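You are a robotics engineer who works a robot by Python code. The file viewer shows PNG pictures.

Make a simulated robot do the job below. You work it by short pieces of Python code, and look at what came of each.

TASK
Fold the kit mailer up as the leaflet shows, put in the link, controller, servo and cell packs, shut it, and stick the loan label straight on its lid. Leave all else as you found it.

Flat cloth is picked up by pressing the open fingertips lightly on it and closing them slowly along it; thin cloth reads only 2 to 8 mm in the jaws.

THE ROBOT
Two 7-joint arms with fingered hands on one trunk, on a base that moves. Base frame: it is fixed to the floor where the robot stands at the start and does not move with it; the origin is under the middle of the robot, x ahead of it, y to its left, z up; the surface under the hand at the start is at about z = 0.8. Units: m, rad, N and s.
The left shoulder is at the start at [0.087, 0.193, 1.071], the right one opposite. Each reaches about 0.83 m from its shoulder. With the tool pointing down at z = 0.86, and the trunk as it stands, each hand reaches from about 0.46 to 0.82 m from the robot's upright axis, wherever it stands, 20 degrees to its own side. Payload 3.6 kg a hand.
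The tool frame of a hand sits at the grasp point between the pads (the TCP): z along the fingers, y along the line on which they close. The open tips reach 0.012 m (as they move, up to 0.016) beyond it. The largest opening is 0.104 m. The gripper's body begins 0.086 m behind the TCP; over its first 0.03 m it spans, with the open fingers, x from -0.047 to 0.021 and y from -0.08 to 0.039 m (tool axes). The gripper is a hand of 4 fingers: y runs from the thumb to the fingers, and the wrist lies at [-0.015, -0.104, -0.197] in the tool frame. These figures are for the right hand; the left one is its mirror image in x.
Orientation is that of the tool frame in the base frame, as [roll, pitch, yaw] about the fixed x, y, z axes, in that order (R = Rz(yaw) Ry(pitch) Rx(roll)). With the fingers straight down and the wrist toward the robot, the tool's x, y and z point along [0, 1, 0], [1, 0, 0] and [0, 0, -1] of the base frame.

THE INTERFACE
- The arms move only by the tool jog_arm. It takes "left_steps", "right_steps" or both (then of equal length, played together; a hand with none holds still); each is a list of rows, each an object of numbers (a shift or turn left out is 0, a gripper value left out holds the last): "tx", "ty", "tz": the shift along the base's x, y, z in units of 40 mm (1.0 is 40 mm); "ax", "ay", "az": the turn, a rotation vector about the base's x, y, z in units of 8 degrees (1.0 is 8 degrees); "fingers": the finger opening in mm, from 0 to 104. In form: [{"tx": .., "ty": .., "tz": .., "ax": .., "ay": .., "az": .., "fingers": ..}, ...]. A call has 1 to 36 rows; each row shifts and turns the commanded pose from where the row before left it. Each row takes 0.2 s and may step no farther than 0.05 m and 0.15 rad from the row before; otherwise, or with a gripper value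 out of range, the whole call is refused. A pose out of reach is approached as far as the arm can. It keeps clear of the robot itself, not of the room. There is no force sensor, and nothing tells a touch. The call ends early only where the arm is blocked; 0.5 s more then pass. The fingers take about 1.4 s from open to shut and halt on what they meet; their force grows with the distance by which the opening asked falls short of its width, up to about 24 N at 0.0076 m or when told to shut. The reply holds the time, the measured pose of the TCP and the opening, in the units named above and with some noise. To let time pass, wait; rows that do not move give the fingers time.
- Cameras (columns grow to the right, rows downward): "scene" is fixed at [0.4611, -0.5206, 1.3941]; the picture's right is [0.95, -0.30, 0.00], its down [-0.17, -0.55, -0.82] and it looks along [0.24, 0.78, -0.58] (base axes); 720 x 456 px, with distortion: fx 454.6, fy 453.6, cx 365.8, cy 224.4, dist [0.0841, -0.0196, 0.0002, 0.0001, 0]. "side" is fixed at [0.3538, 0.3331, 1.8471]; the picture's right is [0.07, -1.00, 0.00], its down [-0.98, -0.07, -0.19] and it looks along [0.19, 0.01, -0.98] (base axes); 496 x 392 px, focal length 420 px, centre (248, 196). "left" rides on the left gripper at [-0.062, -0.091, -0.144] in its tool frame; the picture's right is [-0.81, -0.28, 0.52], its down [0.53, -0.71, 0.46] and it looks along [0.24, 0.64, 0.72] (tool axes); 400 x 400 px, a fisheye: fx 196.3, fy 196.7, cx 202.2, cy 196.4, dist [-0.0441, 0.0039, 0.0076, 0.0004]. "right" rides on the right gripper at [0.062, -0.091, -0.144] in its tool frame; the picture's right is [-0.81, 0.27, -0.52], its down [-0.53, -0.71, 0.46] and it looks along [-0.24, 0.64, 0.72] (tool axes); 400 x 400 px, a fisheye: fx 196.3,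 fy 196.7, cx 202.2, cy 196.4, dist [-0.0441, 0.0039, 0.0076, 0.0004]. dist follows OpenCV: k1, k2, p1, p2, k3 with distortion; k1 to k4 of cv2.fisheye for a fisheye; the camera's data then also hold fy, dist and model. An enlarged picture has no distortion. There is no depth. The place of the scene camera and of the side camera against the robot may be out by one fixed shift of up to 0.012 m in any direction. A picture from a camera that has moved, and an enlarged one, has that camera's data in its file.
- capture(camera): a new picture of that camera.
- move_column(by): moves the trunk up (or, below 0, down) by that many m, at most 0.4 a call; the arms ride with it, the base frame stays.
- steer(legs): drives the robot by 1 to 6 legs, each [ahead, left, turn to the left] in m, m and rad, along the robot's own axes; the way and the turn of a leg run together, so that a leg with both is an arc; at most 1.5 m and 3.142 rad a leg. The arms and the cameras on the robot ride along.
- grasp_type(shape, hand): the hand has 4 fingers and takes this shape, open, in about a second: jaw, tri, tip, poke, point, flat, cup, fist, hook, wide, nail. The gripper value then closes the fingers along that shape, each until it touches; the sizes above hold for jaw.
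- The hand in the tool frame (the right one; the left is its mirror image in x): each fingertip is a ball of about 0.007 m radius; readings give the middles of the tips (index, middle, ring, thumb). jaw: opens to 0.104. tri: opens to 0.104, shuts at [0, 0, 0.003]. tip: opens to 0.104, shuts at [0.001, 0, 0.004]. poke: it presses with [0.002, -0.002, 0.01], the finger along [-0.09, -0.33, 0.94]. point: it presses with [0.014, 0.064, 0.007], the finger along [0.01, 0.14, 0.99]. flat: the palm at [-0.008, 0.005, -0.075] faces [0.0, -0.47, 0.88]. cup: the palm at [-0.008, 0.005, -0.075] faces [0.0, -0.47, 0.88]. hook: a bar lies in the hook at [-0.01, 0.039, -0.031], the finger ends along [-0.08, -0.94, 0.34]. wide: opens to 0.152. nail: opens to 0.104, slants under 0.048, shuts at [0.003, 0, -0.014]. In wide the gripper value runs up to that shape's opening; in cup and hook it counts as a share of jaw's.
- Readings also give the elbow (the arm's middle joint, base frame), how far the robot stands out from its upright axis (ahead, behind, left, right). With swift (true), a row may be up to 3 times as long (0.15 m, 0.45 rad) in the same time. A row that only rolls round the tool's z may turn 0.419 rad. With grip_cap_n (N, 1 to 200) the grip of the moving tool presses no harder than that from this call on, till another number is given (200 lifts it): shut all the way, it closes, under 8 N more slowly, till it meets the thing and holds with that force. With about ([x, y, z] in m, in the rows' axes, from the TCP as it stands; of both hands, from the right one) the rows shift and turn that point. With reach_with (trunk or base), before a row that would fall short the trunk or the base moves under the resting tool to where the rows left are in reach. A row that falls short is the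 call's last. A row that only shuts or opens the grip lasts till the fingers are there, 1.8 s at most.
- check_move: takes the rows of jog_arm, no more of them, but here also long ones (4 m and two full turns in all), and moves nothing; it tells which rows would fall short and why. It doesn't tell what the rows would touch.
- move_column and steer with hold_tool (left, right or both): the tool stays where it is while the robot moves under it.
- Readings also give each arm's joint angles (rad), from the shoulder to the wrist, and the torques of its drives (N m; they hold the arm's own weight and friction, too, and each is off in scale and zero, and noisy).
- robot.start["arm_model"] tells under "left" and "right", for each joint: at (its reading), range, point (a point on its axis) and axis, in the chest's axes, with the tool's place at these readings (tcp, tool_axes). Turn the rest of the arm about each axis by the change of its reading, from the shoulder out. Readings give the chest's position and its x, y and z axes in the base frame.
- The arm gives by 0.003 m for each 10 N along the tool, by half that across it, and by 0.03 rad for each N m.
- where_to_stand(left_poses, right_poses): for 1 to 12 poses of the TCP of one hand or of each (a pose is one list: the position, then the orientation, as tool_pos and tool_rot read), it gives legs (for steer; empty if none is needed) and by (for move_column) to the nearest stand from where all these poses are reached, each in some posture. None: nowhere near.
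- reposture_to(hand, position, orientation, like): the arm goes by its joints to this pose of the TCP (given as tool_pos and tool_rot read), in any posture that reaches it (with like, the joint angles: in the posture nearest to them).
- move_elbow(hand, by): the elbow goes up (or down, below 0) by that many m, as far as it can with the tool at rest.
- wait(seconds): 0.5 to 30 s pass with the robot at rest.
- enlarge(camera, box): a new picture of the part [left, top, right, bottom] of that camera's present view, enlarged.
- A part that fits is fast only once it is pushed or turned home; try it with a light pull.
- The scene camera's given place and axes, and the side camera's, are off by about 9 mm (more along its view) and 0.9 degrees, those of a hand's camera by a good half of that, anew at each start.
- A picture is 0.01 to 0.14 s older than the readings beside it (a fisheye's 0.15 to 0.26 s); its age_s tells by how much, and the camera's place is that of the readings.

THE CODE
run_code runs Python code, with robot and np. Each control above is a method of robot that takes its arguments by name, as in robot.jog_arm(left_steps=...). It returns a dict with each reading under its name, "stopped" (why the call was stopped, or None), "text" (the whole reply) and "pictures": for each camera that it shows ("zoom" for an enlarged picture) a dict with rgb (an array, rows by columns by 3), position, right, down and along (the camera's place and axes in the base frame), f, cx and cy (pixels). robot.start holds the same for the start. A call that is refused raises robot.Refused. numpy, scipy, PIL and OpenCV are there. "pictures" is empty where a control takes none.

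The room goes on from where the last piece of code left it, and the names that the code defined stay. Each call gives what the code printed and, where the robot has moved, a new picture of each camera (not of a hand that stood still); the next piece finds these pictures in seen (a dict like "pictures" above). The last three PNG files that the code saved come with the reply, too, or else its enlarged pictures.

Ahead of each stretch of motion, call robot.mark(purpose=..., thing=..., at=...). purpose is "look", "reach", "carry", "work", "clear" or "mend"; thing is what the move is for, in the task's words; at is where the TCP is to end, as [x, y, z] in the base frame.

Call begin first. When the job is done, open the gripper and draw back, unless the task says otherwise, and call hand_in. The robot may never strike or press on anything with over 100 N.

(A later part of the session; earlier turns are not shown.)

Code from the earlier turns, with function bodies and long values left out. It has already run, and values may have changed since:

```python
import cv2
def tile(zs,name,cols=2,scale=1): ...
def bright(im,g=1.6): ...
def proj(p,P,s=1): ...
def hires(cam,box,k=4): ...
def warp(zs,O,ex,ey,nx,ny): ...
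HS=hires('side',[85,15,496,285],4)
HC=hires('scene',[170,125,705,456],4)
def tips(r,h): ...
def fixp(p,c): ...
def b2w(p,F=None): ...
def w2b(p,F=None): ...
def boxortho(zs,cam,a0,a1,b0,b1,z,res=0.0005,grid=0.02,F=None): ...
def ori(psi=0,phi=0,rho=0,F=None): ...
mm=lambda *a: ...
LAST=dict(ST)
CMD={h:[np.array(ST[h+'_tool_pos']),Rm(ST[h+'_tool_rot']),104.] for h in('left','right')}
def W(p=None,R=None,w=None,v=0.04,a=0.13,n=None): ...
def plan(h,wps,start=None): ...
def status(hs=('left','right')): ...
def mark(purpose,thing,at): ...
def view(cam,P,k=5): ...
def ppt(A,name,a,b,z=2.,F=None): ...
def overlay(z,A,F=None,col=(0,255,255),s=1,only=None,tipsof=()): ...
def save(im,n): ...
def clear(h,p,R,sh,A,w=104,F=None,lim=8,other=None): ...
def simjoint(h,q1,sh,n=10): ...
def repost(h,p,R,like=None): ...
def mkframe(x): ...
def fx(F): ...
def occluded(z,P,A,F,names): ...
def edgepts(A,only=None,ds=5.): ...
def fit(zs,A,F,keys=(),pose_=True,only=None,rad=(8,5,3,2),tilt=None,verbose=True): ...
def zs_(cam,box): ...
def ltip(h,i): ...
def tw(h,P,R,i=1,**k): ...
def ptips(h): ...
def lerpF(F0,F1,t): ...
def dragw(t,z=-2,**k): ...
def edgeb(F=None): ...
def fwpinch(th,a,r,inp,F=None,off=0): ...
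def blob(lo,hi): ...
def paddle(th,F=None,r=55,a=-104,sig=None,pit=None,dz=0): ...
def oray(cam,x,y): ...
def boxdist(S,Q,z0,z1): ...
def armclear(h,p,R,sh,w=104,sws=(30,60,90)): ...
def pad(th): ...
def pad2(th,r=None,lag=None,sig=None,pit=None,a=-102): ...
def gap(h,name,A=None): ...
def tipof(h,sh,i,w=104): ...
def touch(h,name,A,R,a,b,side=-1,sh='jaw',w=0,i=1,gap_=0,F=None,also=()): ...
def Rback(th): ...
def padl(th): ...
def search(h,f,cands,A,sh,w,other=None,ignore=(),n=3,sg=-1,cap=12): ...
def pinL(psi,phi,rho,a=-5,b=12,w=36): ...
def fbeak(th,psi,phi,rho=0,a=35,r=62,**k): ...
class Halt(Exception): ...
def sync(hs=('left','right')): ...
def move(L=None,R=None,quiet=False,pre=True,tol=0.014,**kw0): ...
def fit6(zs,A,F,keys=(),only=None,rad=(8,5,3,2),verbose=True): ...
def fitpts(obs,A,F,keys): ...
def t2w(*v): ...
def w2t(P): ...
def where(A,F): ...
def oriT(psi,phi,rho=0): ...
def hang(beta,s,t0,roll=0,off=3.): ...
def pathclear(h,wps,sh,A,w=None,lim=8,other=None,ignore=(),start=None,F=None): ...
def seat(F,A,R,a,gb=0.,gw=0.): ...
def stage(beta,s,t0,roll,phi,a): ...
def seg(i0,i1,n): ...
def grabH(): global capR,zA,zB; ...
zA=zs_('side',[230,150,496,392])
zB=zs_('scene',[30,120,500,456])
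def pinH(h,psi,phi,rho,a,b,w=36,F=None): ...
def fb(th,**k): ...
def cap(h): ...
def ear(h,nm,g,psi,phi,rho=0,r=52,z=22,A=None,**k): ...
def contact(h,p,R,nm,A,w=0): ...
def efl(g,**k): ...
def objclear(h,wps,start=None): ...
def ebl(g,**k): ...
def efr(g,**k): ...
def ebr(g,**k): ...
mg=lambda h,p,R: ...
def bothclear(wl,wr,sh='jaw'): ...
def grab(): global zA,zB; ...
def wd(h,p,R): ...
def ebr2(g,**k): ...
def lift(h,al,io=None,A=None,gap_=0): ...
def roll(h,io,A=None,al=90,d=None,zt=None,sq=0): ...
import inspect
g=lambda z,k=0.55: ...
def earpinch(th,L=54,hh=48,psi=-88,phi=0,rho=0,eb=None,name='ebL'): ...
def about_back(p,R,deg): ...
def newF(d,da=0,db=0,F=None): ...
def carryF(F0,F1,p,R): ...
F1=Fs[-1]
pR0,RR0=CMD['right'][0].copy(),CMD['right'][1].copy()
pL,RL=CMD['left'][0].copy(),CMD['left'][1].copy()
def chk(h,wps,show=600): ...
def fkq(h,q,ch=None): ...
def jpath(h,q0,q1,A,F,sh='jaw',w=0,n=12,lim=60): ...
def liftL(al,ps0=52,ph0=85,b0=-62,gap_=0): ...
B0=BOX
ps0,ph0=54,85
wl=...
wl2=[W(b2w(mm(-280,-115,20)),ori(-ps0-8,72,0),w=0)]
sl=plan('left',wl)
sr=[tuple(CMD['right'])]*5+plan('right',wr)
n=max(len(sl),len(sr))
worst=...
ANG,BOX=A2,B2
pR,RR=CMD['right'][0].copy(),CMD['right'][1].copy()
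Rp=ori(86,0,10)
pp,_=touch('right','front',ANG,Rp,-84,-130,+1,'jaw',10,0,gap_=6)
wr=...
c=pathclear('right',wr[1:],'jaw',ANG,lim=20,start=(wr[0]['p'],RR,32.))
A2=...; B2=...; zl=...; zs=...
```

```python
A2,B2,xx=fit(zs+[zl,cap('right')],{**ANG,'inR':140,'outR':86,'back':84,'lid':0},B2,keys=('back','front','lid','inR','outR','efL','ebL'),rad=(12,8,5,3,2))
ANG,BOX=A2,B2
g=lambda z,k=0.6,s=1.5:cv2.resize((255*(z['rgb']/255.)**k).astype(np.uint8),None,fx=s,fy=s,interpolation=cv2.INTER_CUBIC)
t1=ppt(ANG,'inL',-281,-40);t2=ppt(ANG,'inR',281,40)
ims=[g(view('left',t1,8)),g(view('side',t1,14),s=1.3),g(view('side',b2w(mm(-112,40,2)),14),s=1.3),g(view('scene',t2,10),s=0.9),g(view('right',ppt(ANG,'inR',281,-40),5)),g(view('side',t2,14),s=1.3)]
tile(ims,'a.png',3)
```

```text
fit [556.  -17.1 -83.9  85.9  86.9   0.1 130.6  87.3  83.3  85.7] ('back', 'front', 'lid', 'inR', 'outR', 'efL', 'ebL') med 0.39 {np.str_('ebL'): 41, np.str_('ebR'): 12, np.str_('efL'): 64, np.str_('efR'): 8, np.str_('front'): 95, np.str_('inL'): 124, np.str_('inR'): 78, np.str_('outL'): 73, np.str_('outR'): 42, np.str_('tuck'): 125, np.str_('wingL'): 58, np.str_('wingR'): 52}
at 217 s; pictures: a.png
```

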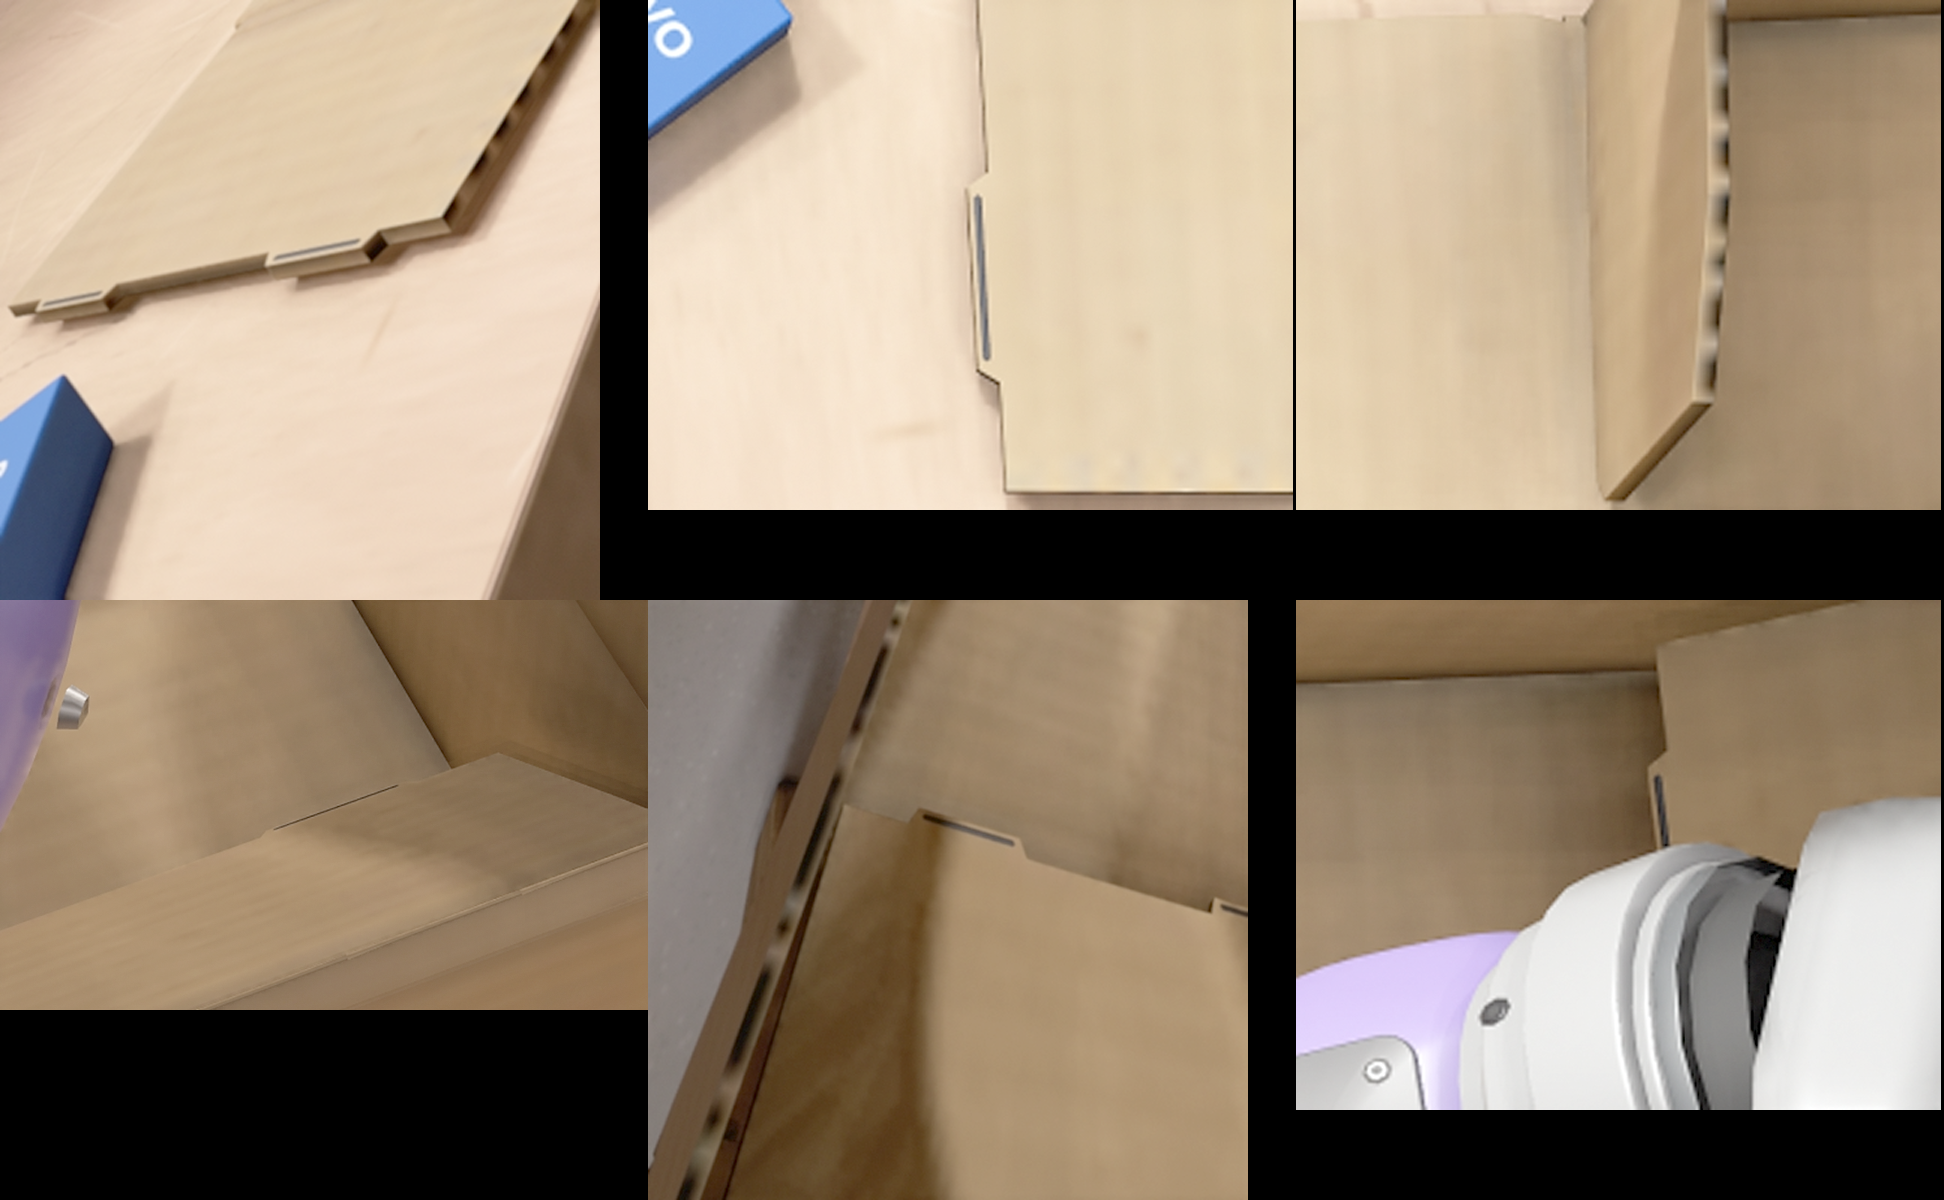

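```python
print([k for k in HS] if isinstance(HS,dict) else type(HS));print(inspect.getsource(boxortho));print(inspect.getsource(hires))
ims=[g(view('scene',b2w(mm(-112,40,2)),14),s=0.9),g(view('right',b2w(mm(-112,-40,2)),6)),g(view('side',b2w(mm(-112,-40,2)),14),s=1.3),
g(view('scene',b2w(mm(115,73,80)),16),s=0.9),g(view('scene',b2w(mm(115,-73,80)),16),s=0.9),g(view('side',b2w(mm(115,73,80)),16),s=1.3)]
tile(ims,'a.png',3)
```

```text
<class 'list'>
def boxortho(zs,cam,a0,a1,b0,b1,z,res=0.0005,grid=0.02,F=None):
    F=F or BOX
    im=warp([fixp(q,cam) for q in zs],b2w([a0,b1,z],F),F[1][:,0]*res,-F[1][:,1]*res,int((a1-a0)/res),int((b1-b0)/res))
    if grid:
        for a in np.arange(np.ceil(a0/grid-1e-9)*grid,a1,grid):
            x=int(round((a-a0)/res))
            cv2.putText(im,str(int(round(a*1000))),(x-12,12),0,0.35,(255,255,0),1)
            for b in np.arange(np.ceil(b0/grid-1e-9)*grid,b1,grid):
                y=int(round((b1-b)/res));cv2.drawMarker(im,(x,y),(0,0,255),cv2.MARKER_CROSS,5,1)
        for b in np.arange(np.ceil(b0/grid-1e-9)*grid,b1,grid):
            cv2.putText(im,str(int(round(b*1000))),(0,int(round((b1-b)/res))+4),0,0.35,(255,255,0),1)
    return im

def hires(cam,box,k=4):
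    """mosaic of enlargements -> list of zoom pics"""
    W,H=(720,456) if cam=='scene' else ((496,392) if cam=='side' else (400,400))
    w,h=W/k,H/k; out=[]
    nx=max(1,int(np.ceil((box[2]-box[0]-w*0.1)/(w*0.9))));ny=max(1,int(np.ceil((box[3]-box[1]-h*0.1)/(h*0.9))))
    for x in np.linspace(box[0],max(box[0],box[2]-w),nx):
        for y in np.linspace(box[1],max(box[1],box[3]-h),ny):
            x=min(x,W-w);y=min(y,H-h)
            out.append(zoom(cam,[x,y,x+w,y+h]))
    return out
at 217 s; pictures: a.png
```

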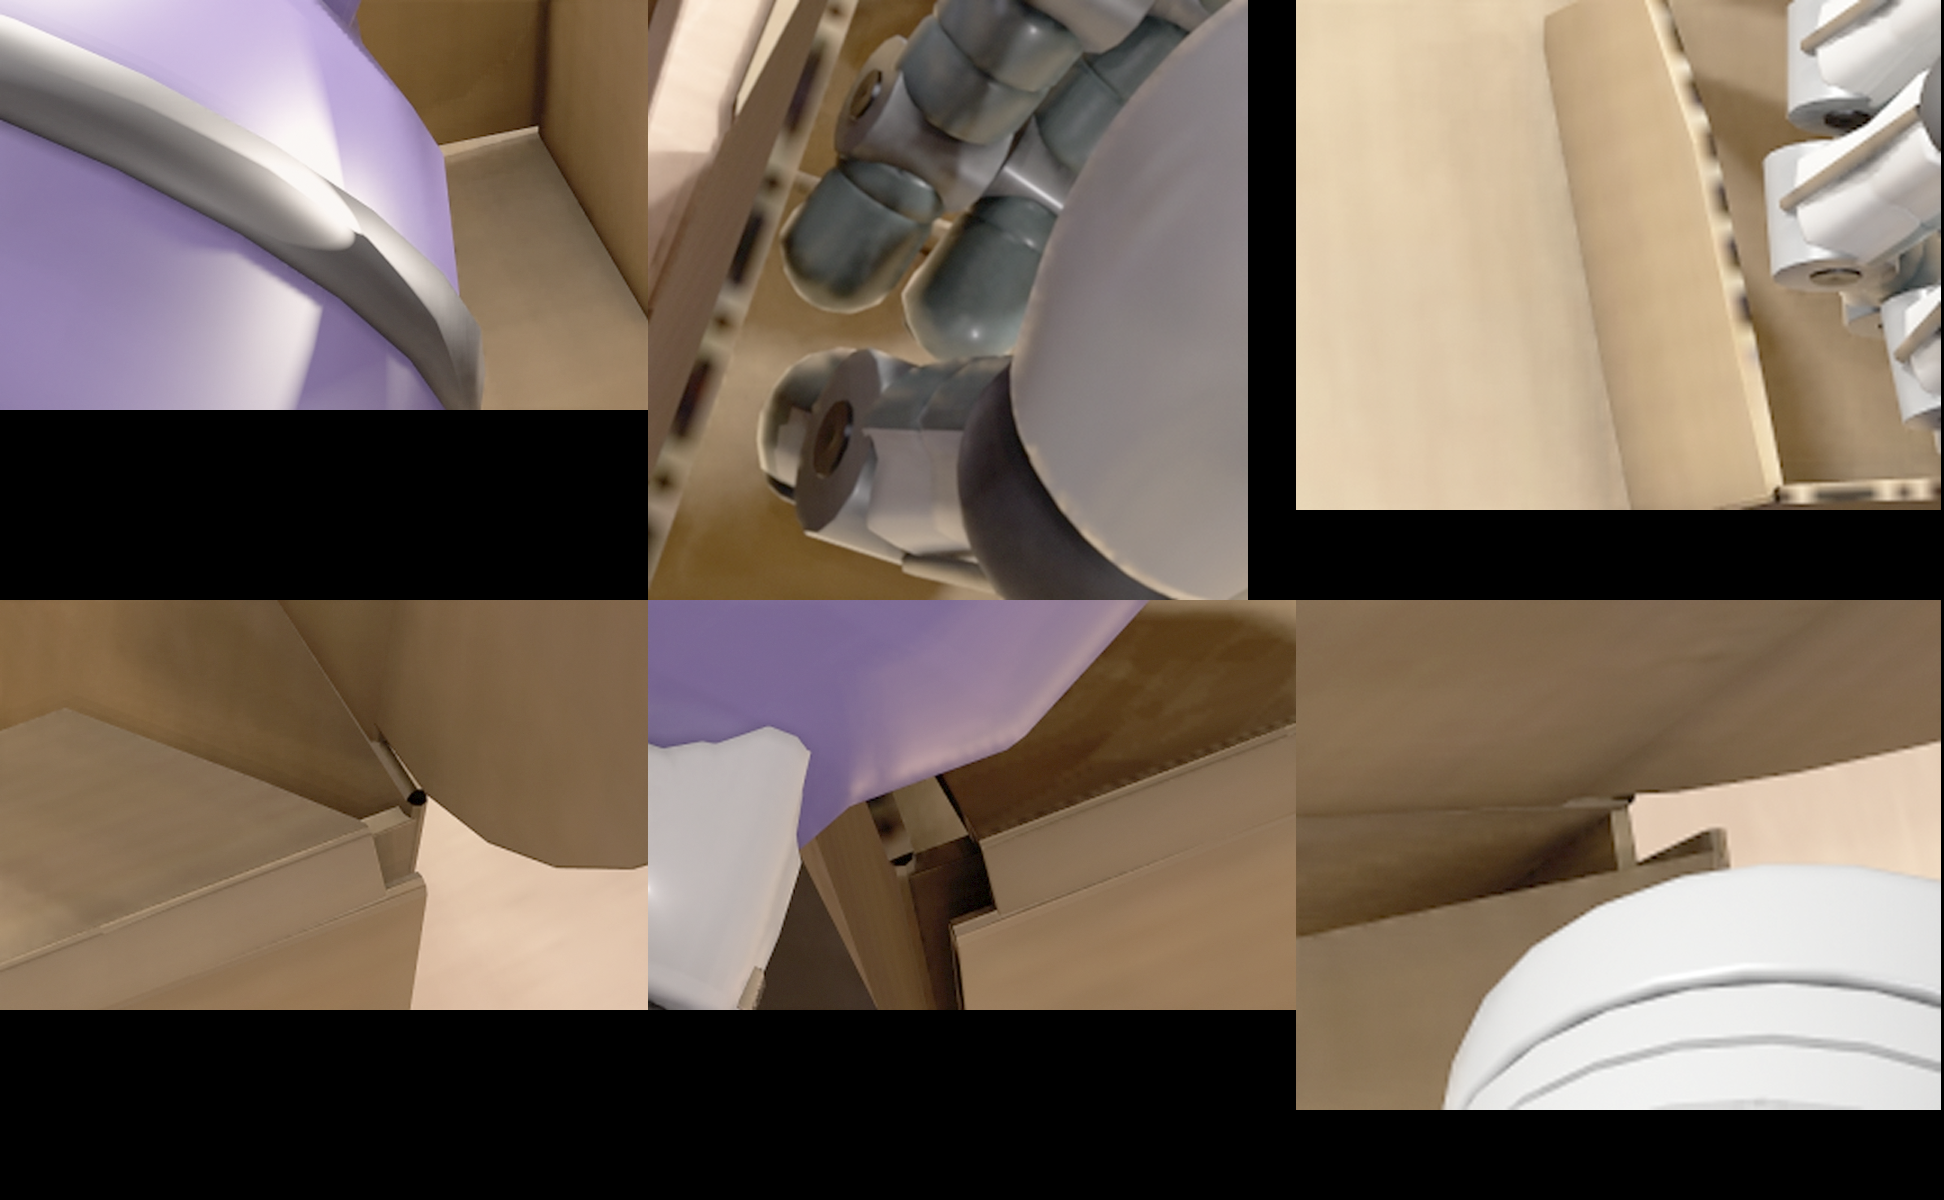

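```python
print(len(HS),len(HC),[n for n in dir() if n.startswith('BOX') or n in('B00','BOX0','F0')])
ov=warp([fixp(q,'side') for q in HS],np.array([0.85,0.35,0.802]),np.array([0,-1,0.])*0.0007,np.array([-1,0,0.])*0.0007,1100,650)
save(ov,'a.png')
```

```text
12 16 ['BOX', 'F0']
at 217 s; pictures: a.png
```

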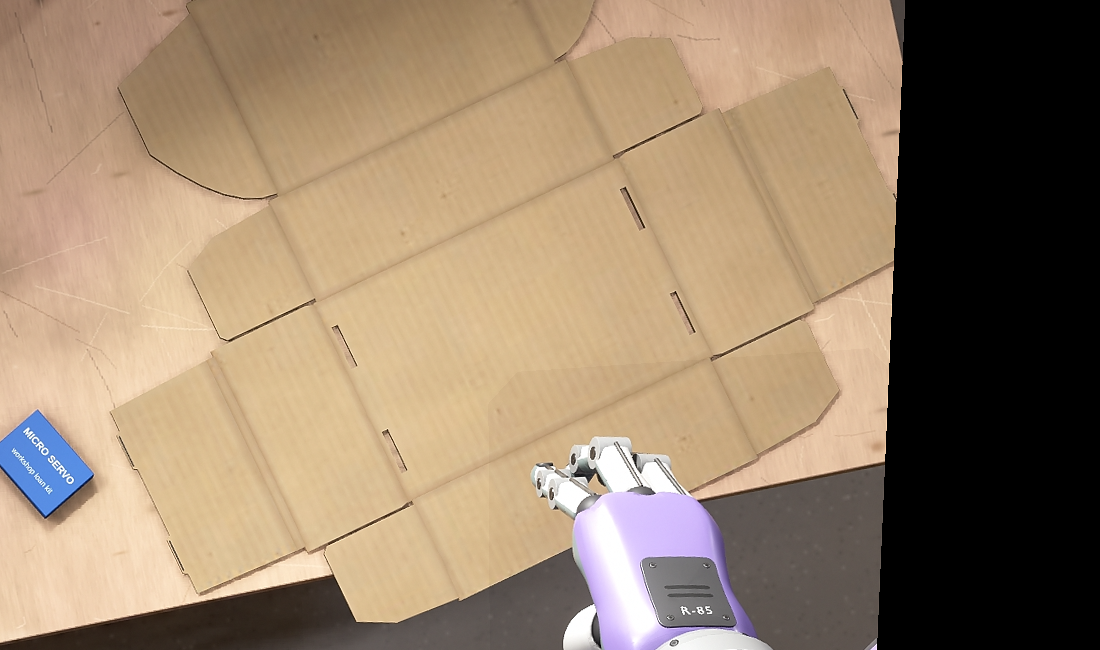

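```python
px=lambda u,v:np.array([0.85-v*0.0007,0.35-u*0.0007,0.8])
cs=np.array([px(632,208),px(682,312),px(344,346),px(394,450)]);C=cs.mean(0);ax=(cs[0]+cs[1]-cs[2]-cs[3]);ax/=np.linalg.norm(ax)
FS=mkframe([C[0],C[1],np.arctan2(ax[1],ax[0])]);print(np.round(w2b(cs,FS)*1000,1))
i1=boxortho(HS,'side',0.095,0.29,-0.085,-0.015,0.002,res=0.0001,grid=0.01,F=FS);i2=boxortho(HS,'side',-0.29,-0.095,-0.085,-0.015,0.002,res=0.0001,grid=0.01,F=FS)
tile([i1,i2],'a.png',1)
i1=boxortho(HC,'scene',0.095,0.29,0.015,0.085,0.002,res=0.0001,grid=0.01,F=FS);i2=boxortho(HC,'scene',0.095,0.29,-0.085,-0.015,0.002,res=0.0001,grid=0.01,F=FS)
tile([i1,i2],'b.png',1)
```

```text
[[ 111.7   40.4    0. ]
 [ 111.8  -40.4    0. ]
 [-111.8   40.4    0. ]
 [-111.7  -40.4    0. ]]
at 217 s; pictures: a.png, b.png
```

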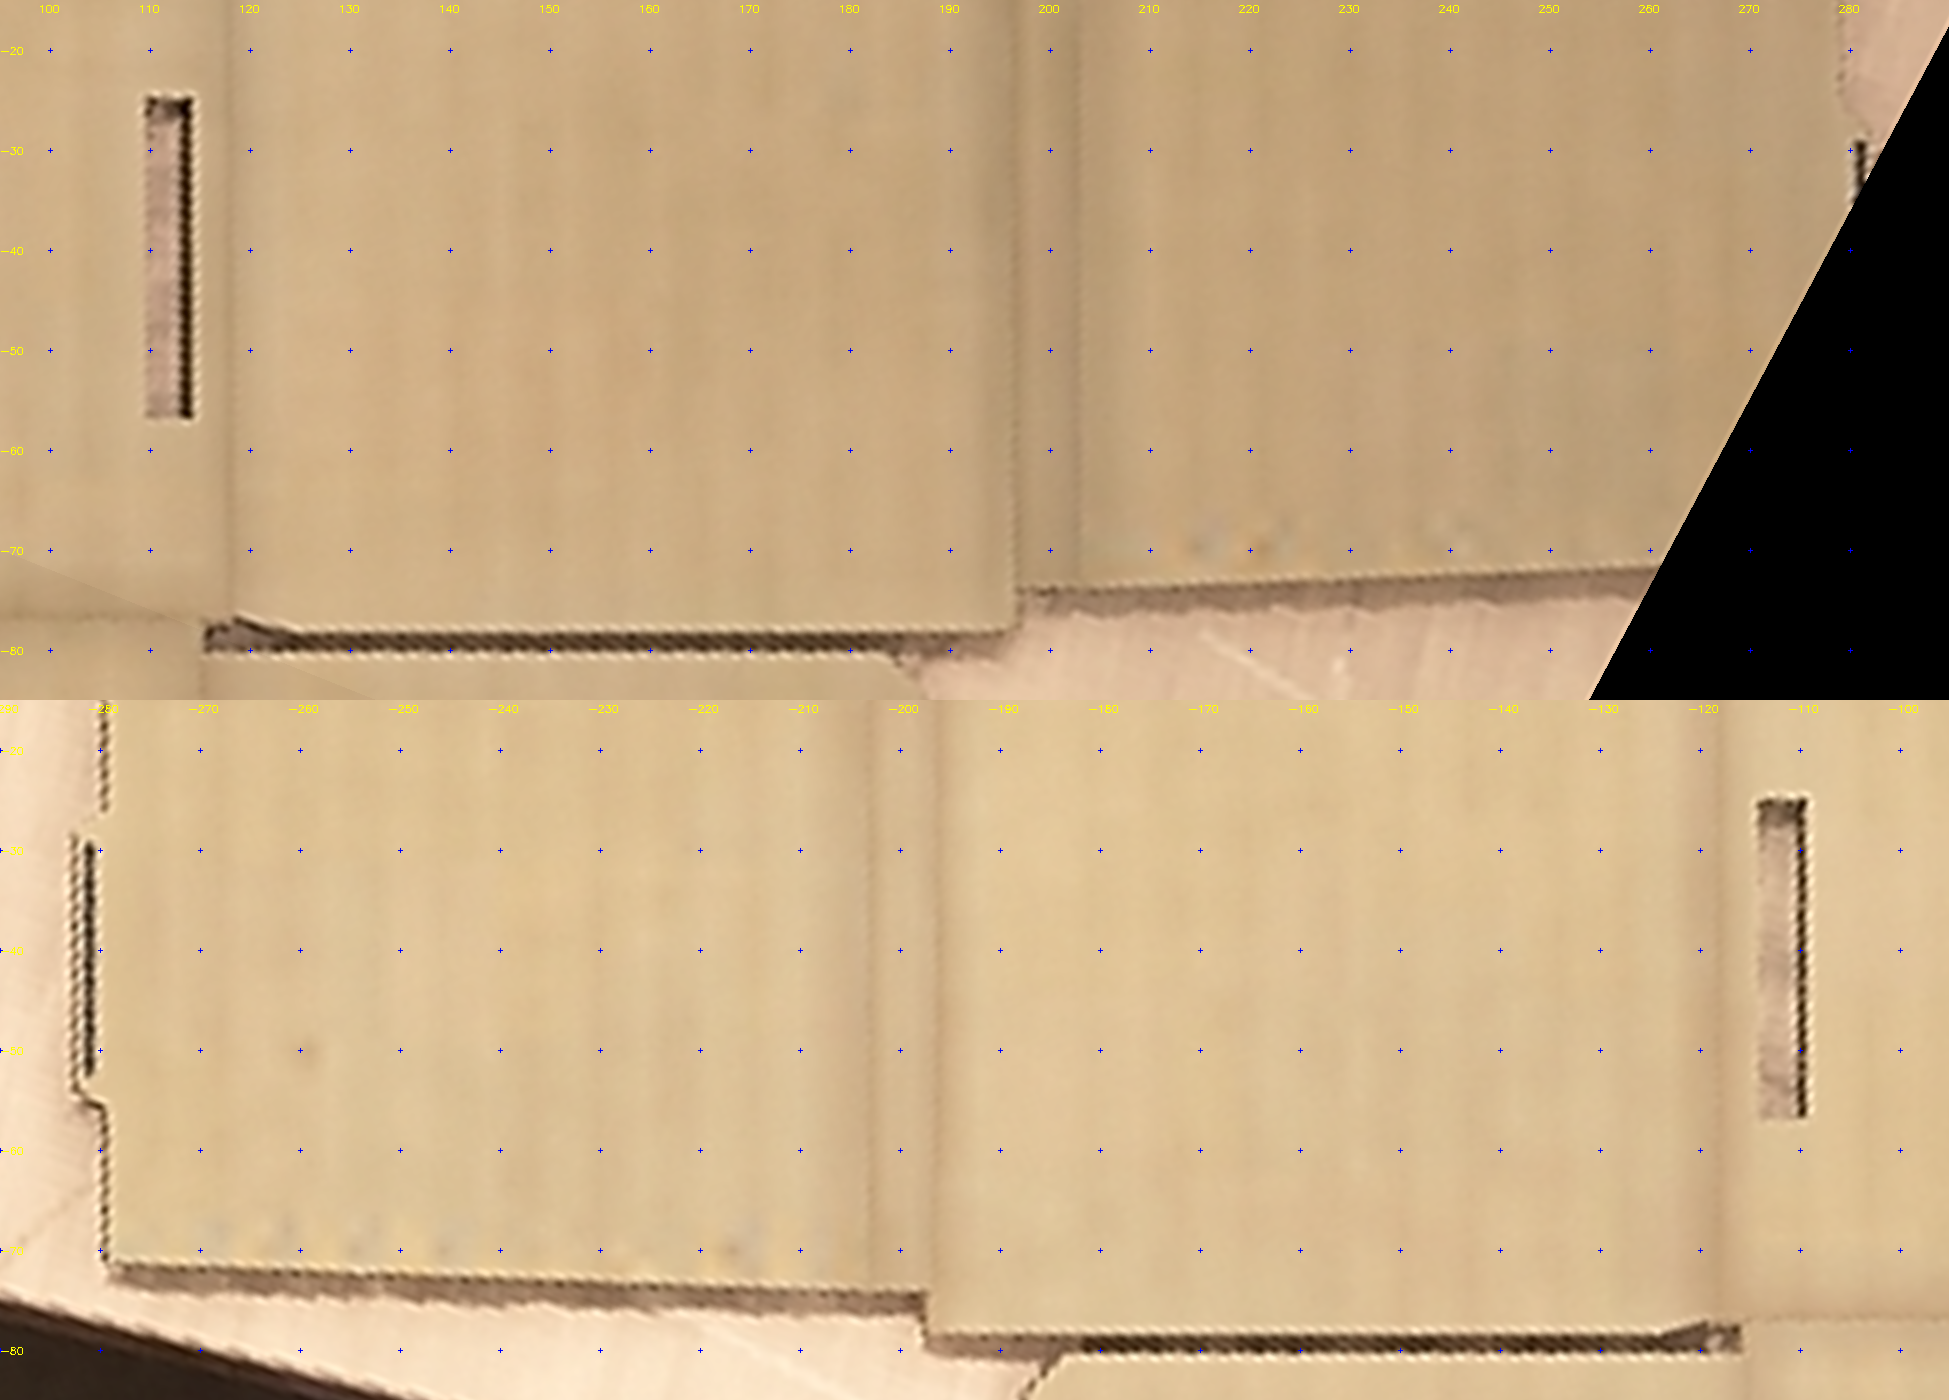

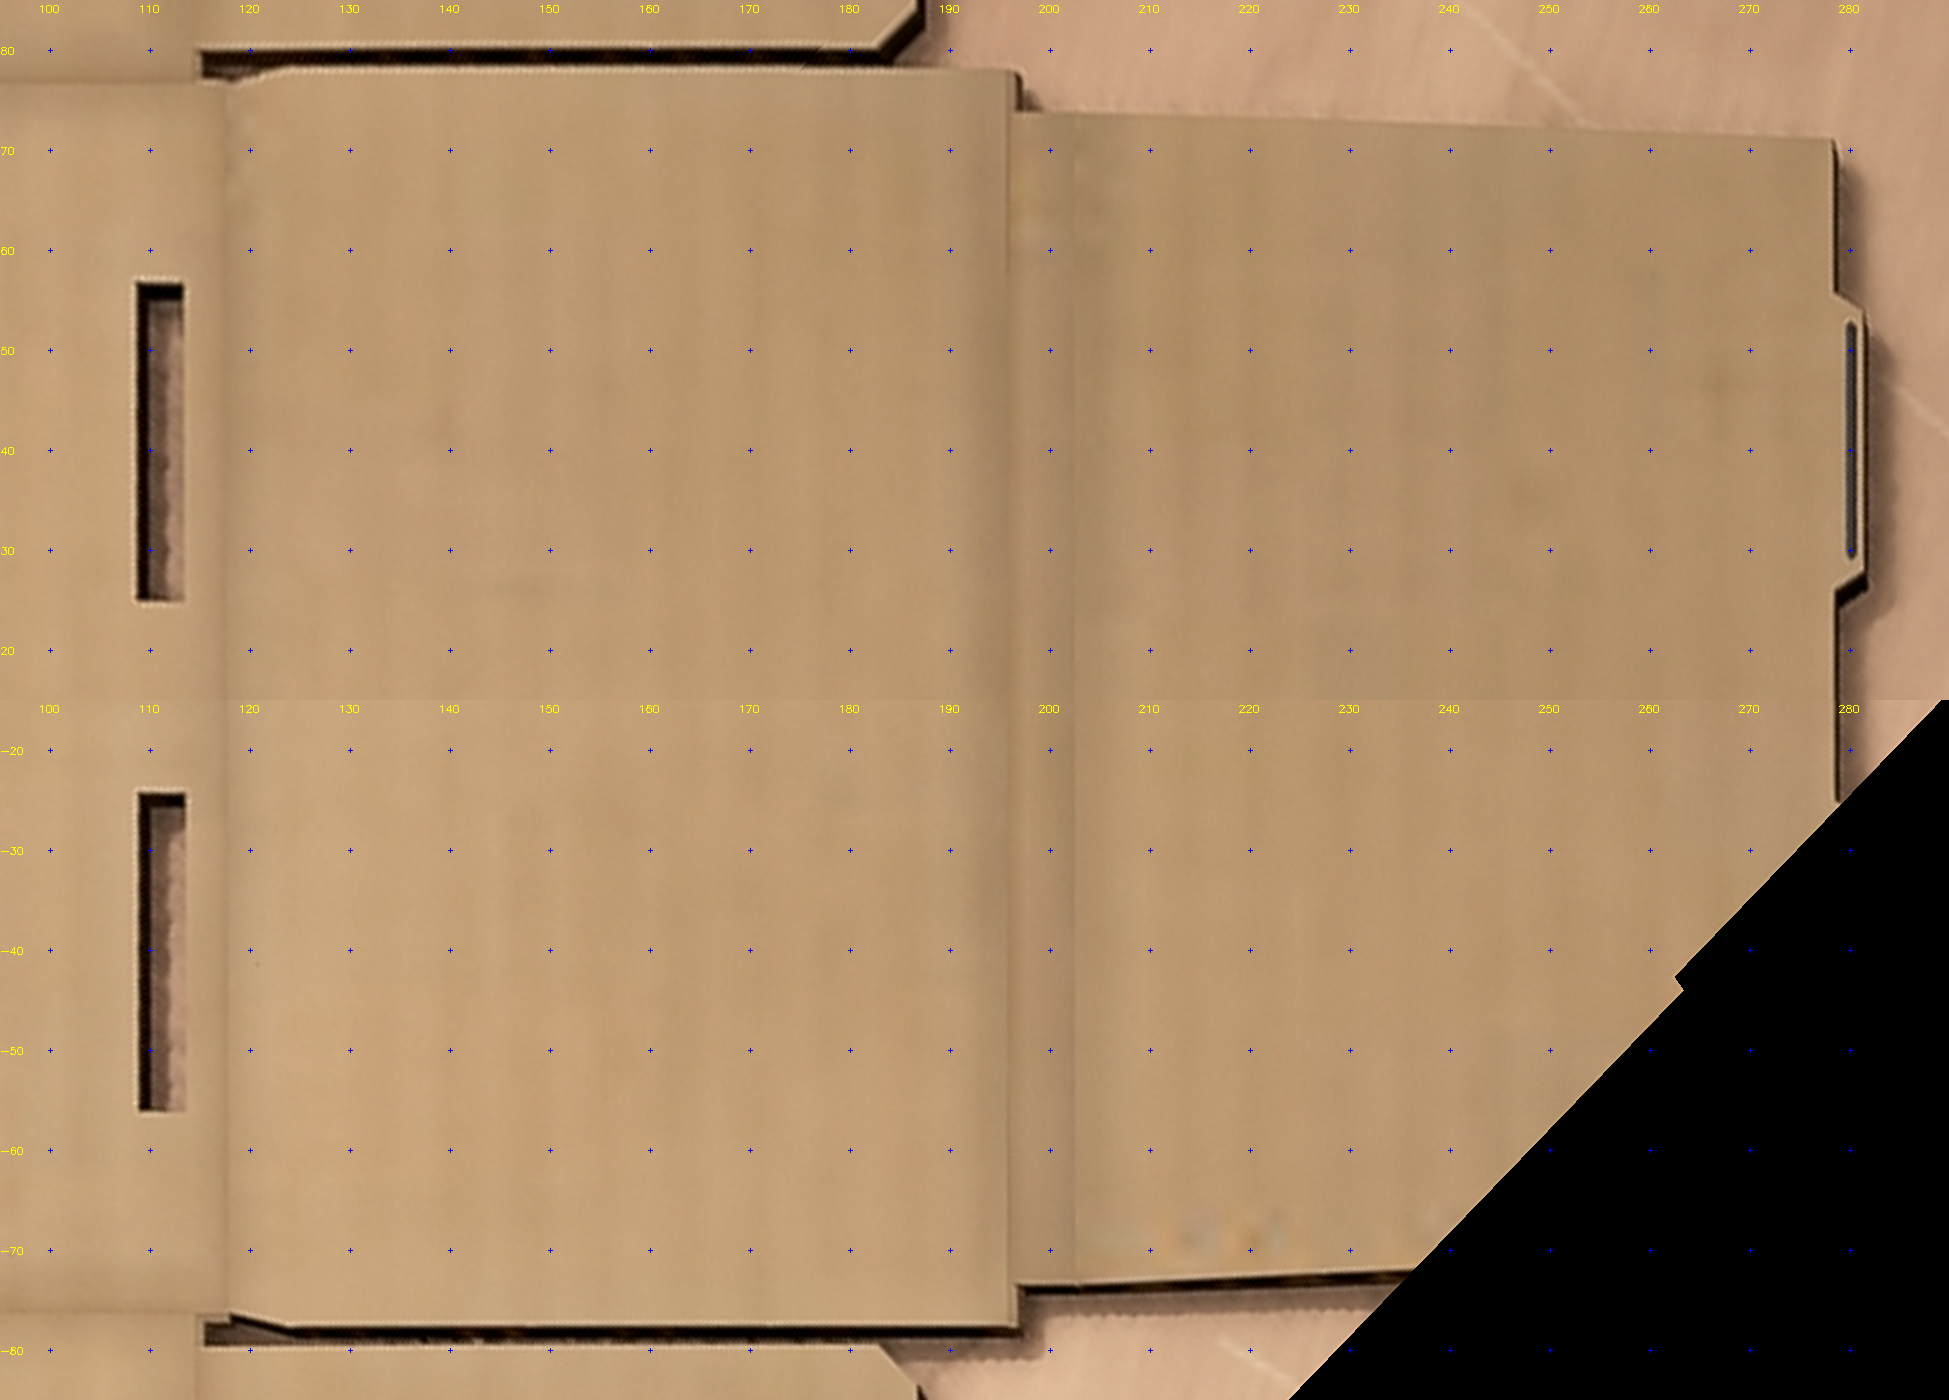

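```python
zf=view('scene',b2w(mm(115,-73,80)),16);zb_=view('scene',b2w(mm(115,73,80)),16)
for z,b,obs in((zf,-73.5,np.array([980-1000,842-912])/0.9),(zb_,73.5,np.array([370-386,835-888])/0.9)):
    print('obs',obs.round(1),round(np.degrees(np.arctan2(obs[0],-obs[1])),1),np.linalg.norm(obs).round(1))
    for t in (0,15,30,45,60):
        P0=np.array([121.5,b,80.]);P1=P0+6.4*np.array([-np.cos(np.radians(t)),0,np.sin(np.radians(t))]);d=proj(z,b2w(P1/1000))[0]-proj(z,b2w(P0/1000))[0]
        print('  ',t,d.round(1),round(np.degrees(np.arctan2(d[0],-d[1])),1),np.linalg.norm(d).round(1))
tile([g(zf,0.5,1.35),g(zb_,0.5,1.35)],'a.png',2)
```

```text
obs [-22.2 -77.8] -15.9 80.9
   0 [-23.6 -60.9] -21.2 65.3
   15 [-24.5 -71. ] -19.0 75.1
   30 [-23.7 -76.4] -17.2 80.0
   45 [-21.3 -76.7] -15.5 79.6
   60 [-17.4 -71.7] -13.7 73.7
obs [-17.8 -58.9] -16.8 61.5
   0 [-33.2 -51.9] -32.6 61.6
   15 [-31.3 -62.3] -26.6 69.7
   30 [-27.2 -68.5] -21.7 73.7
   45 [-21.3 -70.1] -16.9 73.3
   60 [-13.9 -66.9] -11.7 68.3
at 217 s; pictures: a.png
```

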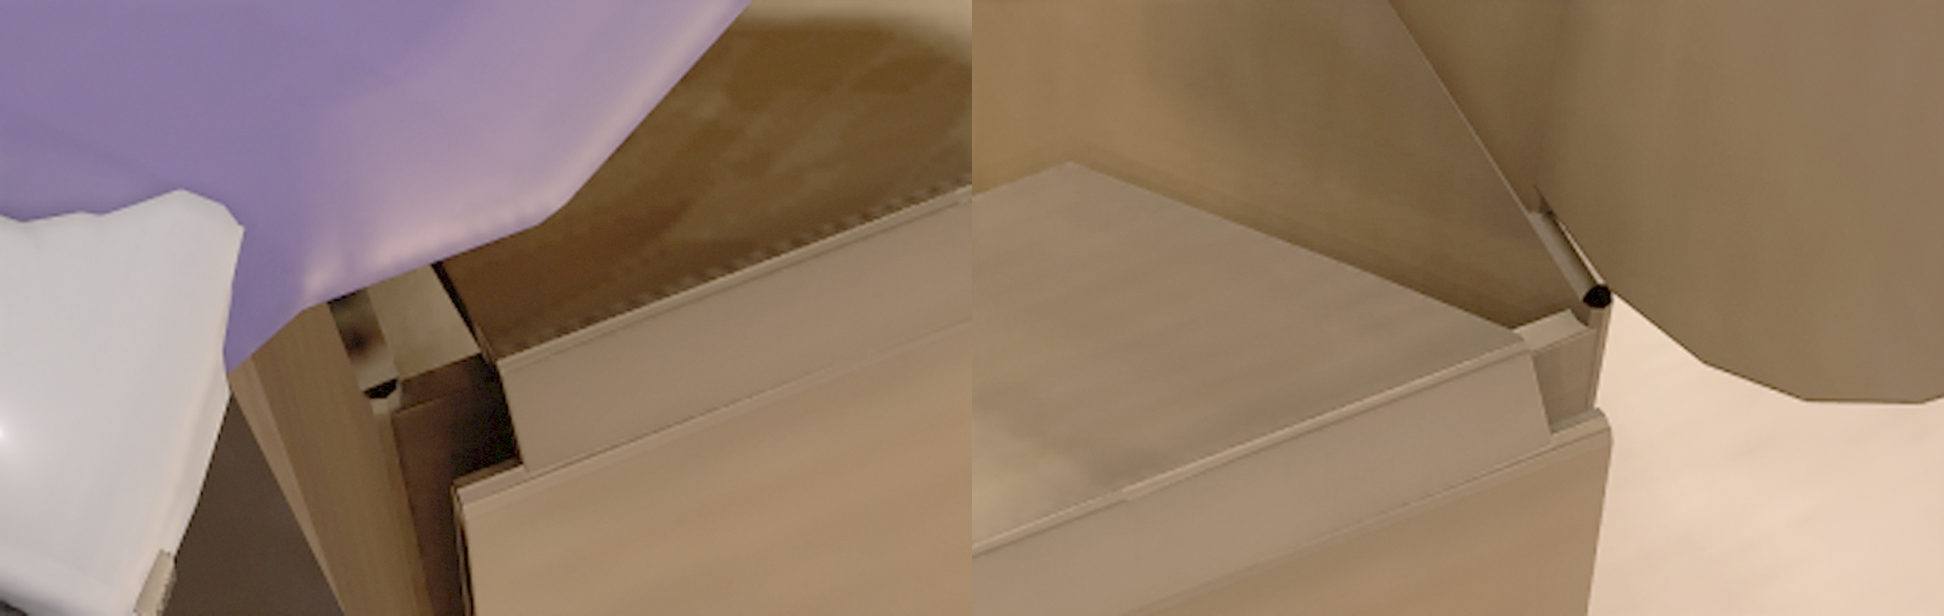

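```python
def rollT(h,w,z,b=10,rho=0,at=127.0,phi=0):
    s=1 if h=='right' else -1;R=ori(s*90,phi,rho)
    return W(b2w(mm(s*at,b,z))-R@tipof(h,'jaw',3,w),R,w=w)
def pressP(h,s,b,z,psi,phi=0,rho=0,a=111.6):
    R=ori(psi,phi,rho);return b2w(mm(s*a,b,z))-R@tipof(h,'jaw',0,0),R
AC={**ANG,'inR':180,'outR':90}
for rb,rr in[(12,0),(12,-5),(16,-4)]:
    w_=rollT('right',0,32,rb,rr);print('R',rb,rr,(w2b(w_['p'])*1000).round(0),mg('right',w_['p'],w_['R']),{k:v for k,v in clear('right',w_['p'],w_['R'],'jaw',AC,w=8,lim=20).items() if k[0] not in('inR','outR','efR','ebR')})
w_=rollT('right',0,32,12,-4)
for psi,phi,rho in[(-88,0,4),(-88,10,4),(-75,10,6),(-60,10,8),(-88,10,12),(-45,12,10)]:
    p,R=pressP('left',1,-62,88,psi,phi,rho)
    print(psi,phi,rho,mg('left',p,R),round(wd('left',p,R),2),clear('left',p,R,'jaw',AC,w=0,lim=6,other=('right',w_['p'],w_['R'],'jaw',10)))
```

```text
R 12 0 [120.  12.  35.] 0.73 {}
R 12 -5 [120.  12.  35.] 0.77 {}
R 16 -4 [120.  16.  35.] 0.76 {}
-88 0 4 0.67 0.46 {('efR', 0): 3.5, ('efR', 1): 4.0, ('outR', 0): 2.2, ('outR', 1): 2.7, ('inR', 0): 0.0, ('inR', 1): 0.2, ('inR', 2): 5.5, ('hand', 12, 20): 2.5}
-88 10 4 0.77 0.45 {('efR', 0): 3.5, ('efR', 1): 3.9, ('outR', 0): 2.2, ('outR', 1): 2.6, ('inR', 0): 0.0, ('inR', 1): 0.2, ('inR', 2): 5.6, ('hand', 12, 20): 4.3}
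-75 10 6 0.7 0.42 {('efR', 0): 3.5, ('outR', 0): 2.2, ('outR', 1): 5.6, ('inR', 0): 0.0, ('inR', 1): 1.8, ('hand', 12, 20): 2.2}
-60 10 8 0.6 0.39 {('efR', 0): 3.5, ('outR', 0): 2.2, ('inR', 0): 0.0, ('inR', 1): 4.5, ('hand', 12, 20): 3.0}
-88 10 12 0.74 0.43 {('efR', 0): 3.5, ('outR', 0): 2.2, ('outR', 1): 4.4, ('inR', 0): 0.0, ('inR', 1): 2.5, ('hand', 12, 20): 9.0}
-45 12 10 0.55 0.38 {('front', 13): 4.5, ('efR', 0): 3.5, ('outR', 0): 2.2, ('inR', 0): 0.0, ('hand', 12, 20): 8.5}
at 217 s; pictures: none, as the robot has not moved
```

```python
w_=rollT('right',0,32,21,-2)
print({k:v for k,v in clear('right',w_['p'],w_['R'],'jaw',{**AC,'back':90},w=8,lim=20).items() if k[0] not in('inR','outR','efR','ebR')})
for psi,phi,rho in[(-88,15,5),(-88,22,5),(-80,20,6),(-70,20,8)]:
    p,R=pressP('left',1,-62,88,psi,phi,rho)
    print(psi,phi,rho,mg('left',p,R),round(wd('left',p,R),2),clear('left',p,R,'jaw',AC,w=0,lim=8,other=('right',w_['p'],w_['R'],'jaw',10)))
pP,RP=pressP('left',1,-62,88,-86,18,5)
wr=[W(b2w(mm(-30,-30,84)),ori(88,0,6),w=30),W(b2w(mm(45,5,104)),ori(90,0,0),w=56),rollT('right',66,100,21,-2,at=135),rollT('right',62,66,21,-2,at=133),rollT('right',44,46,21,-2,at=129)]
pathclear('right',wr[:-1],'jaw',ANG,lim=15)
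for w_ in wr[3:]: print(clear('right',w_['p'],w_['R'],'jaw',ANG,w=w_['w'],lim=6))
wl=[W(b2w(mm(-170,-105,120)),ori(-78,36,5)),W(b2w(mm(-40,-75,120)),ori(-84,22,5))]
pathclear('left',wl,'jaw',ANG,lim=25);bothclear(wl,wr)
t=chk('left',wl+[W(pP+[0,0,0.02],RP),W(pP)],300)
```

```text
{('back', 2): 19.8, ('back', 12): 18.1, ('lid', 12): 18.0, ('lid', 20): 12.3, ('wingR', 20): 10.7, ('wingR', 21): 4.3}
-88 15 5 0.8 0.44 {('efR', 0): 3.5, ('efR', 1): 4.2, ('outR', 0): 2.2, ('outR', 1): 2.8, ('inR', 0): 0.0, ('inR', 1): 0.5, ('inR', 2): 6.2, ('inR', 3): 7.6, ('hand', 12, 20): 16.7}
-88 22 5 0.77 0.43 {('efR', 0): 3.5, ('efR', 1): 4.2, ('outR', 0): 2.2, ('outR', 1): 2.8, ('inR', 0): 0.0, ('inR', 1): 0.5, ('inR', 2): 6.2, ('inR', 3): 6.7, ('hand', 12, 20): 16.6}
-80 20 6 0.67 0.41 {('efR', 0): 3.5, ('efR', 1): 5.3, ('outR', 0): 2.2, ('outR', 1): 4.5, ('inR', 0): 0.0, ('inR', 1): 1.2, ('inR', 3): 7.5, ('hand', 12, 20): 16.6}
-70 20 8 0.56 0.39 {('front', 13): 7.8, ('efR', 0): 3.5, ('efR', 1): 7.3, ('outR', 0): 2.2, ('outR', 1): 6.9, ('inR', 0): 0.0, ('inR', 1): 2.9, ('inR', 3): 8.0, ('hand', 12, 20): 18.5}
right worst {'inR': (11.9, (3,), 5), 'ebR': (9.7, (3,), 7), 'outR': (4.2, (3,), 7)}
{('outR', 3): 4.2}
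{('ebR', 3): 5.5, ('outR', 3): 0.9, ('outR', 13): 4.9, ('inR', 0): -6.9, ('inR', 1): -6.6, ('inR', 2): -5.2}
left worst {}
hands apart 80
left hand would fall short: row 3, 4 (row 3: the arm would meet the other arm; short by 0.11 m and 0.052 rad; the last pose is in reach with the trunk moved by -0.15 m; with reach_with the robot looks for a place from which the rows are in reach)
left
at 217 s; pictures: scene, side
```

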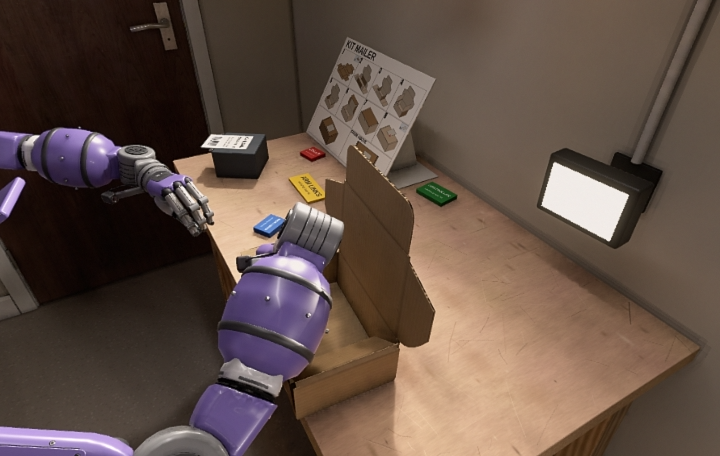

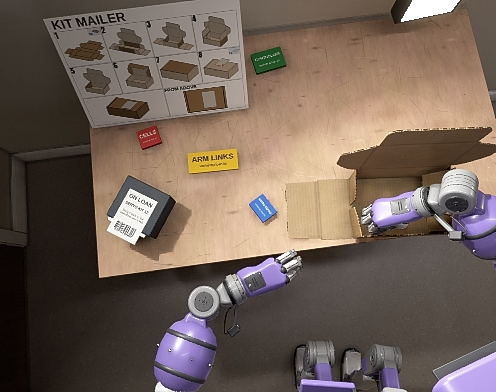

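```python
rr=1.5;bb=20
wr=[W(b2w(mm(-30,-30,84)),ori(88,0,6),w=30),W(b2w(mm(45,5,104)),ori(90,0,2),w=56),rollT('right',66,100,bb,rr,at=136),rollT('right',62,66,bb,rr,at=134),rollT('right',46,47,bb,rr,at=130),rollT('right',30,39,bb,rr,at=128),rollT('right',14,34,bb,rr,at=127),rollT('right',0,32,bb,rr,at=126.5)]
for w_ in wr[4:]: w_['n']=2
wl=[W(b2w(mm(-170,-105,120)),ori(-78,36,5),v=0.03),W(b2w(mm(-50,-72,120)),ori(-84,22,5),v=0.02)]
print(bothclear(wl,wr))
mark('mend','kit mailer, right inner panel (tabs into the slots)',wr[-1]['p'])
move(L=wl,R=wr)
print((w2b(tips(LAST,'right'))*1000).round(1))
zs=grab();zl=cap('left');zr=cap('right')
A2,B2,xx=fit(zs+[zl,zr],{**ANG,'inR':178,'outR':90},BOX,keys=('back','front','lid','inR','outR'),rad=(8,5,3,2))
z3=view('left',b2w(mm(113,-50,45)),2.5);z4=view('right',b2w(mm(115,-70,80)),4)
tile([bright(z3['rgb']),bright(z4['rgb'])],'a.png',2,2)
```

```text
hands apart 109
108.83206064461336
left box [-50.  -72.9 116.2] err(box) [-0.  -0.9 -3.8] rot err [0.1 0.3 0.3] w 0.0002 q [ 2.58  0.9  -2.12  2.07  2.37 -0.31 -0.87]
right box [120.6  21.6  33.9] err(box) [ 1.4  1.2 -0.9] rot err [-0.6 -0.1  0.1] w 0.0185 q [ 1.73  0.48 -0.8   1.11  1.58 -1.66 -1.17]
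t 222.0 stopped None
[[107.4  15.   31.5]
 [106.1  32.   30.6]
 [103.5  48.9  34. ]
 [127.   20.7  34. ]]
fit [556.8 -18.5 -83.7  86.4  86.5  -0.7 180.9  85.2] ('back', 'front', 'lid', 'inR', 'outR') med 0.34 {np.str_('ebL'): 137, np.str_('ebR'): 8, np.str_('efL'): 93, np.str_('efR'): 33, np.str_('front'): 122, np.str_('inL'): 65, np.str_('inR'): 38, np.str_('outL'): 58, np.str_('outR'): 32, np.str_('tuck'): 141, np.str_('wingL'): 137, np.str_('wingR'): 24}
at 222 s; pictures: scene, right, left, side, a.png
```

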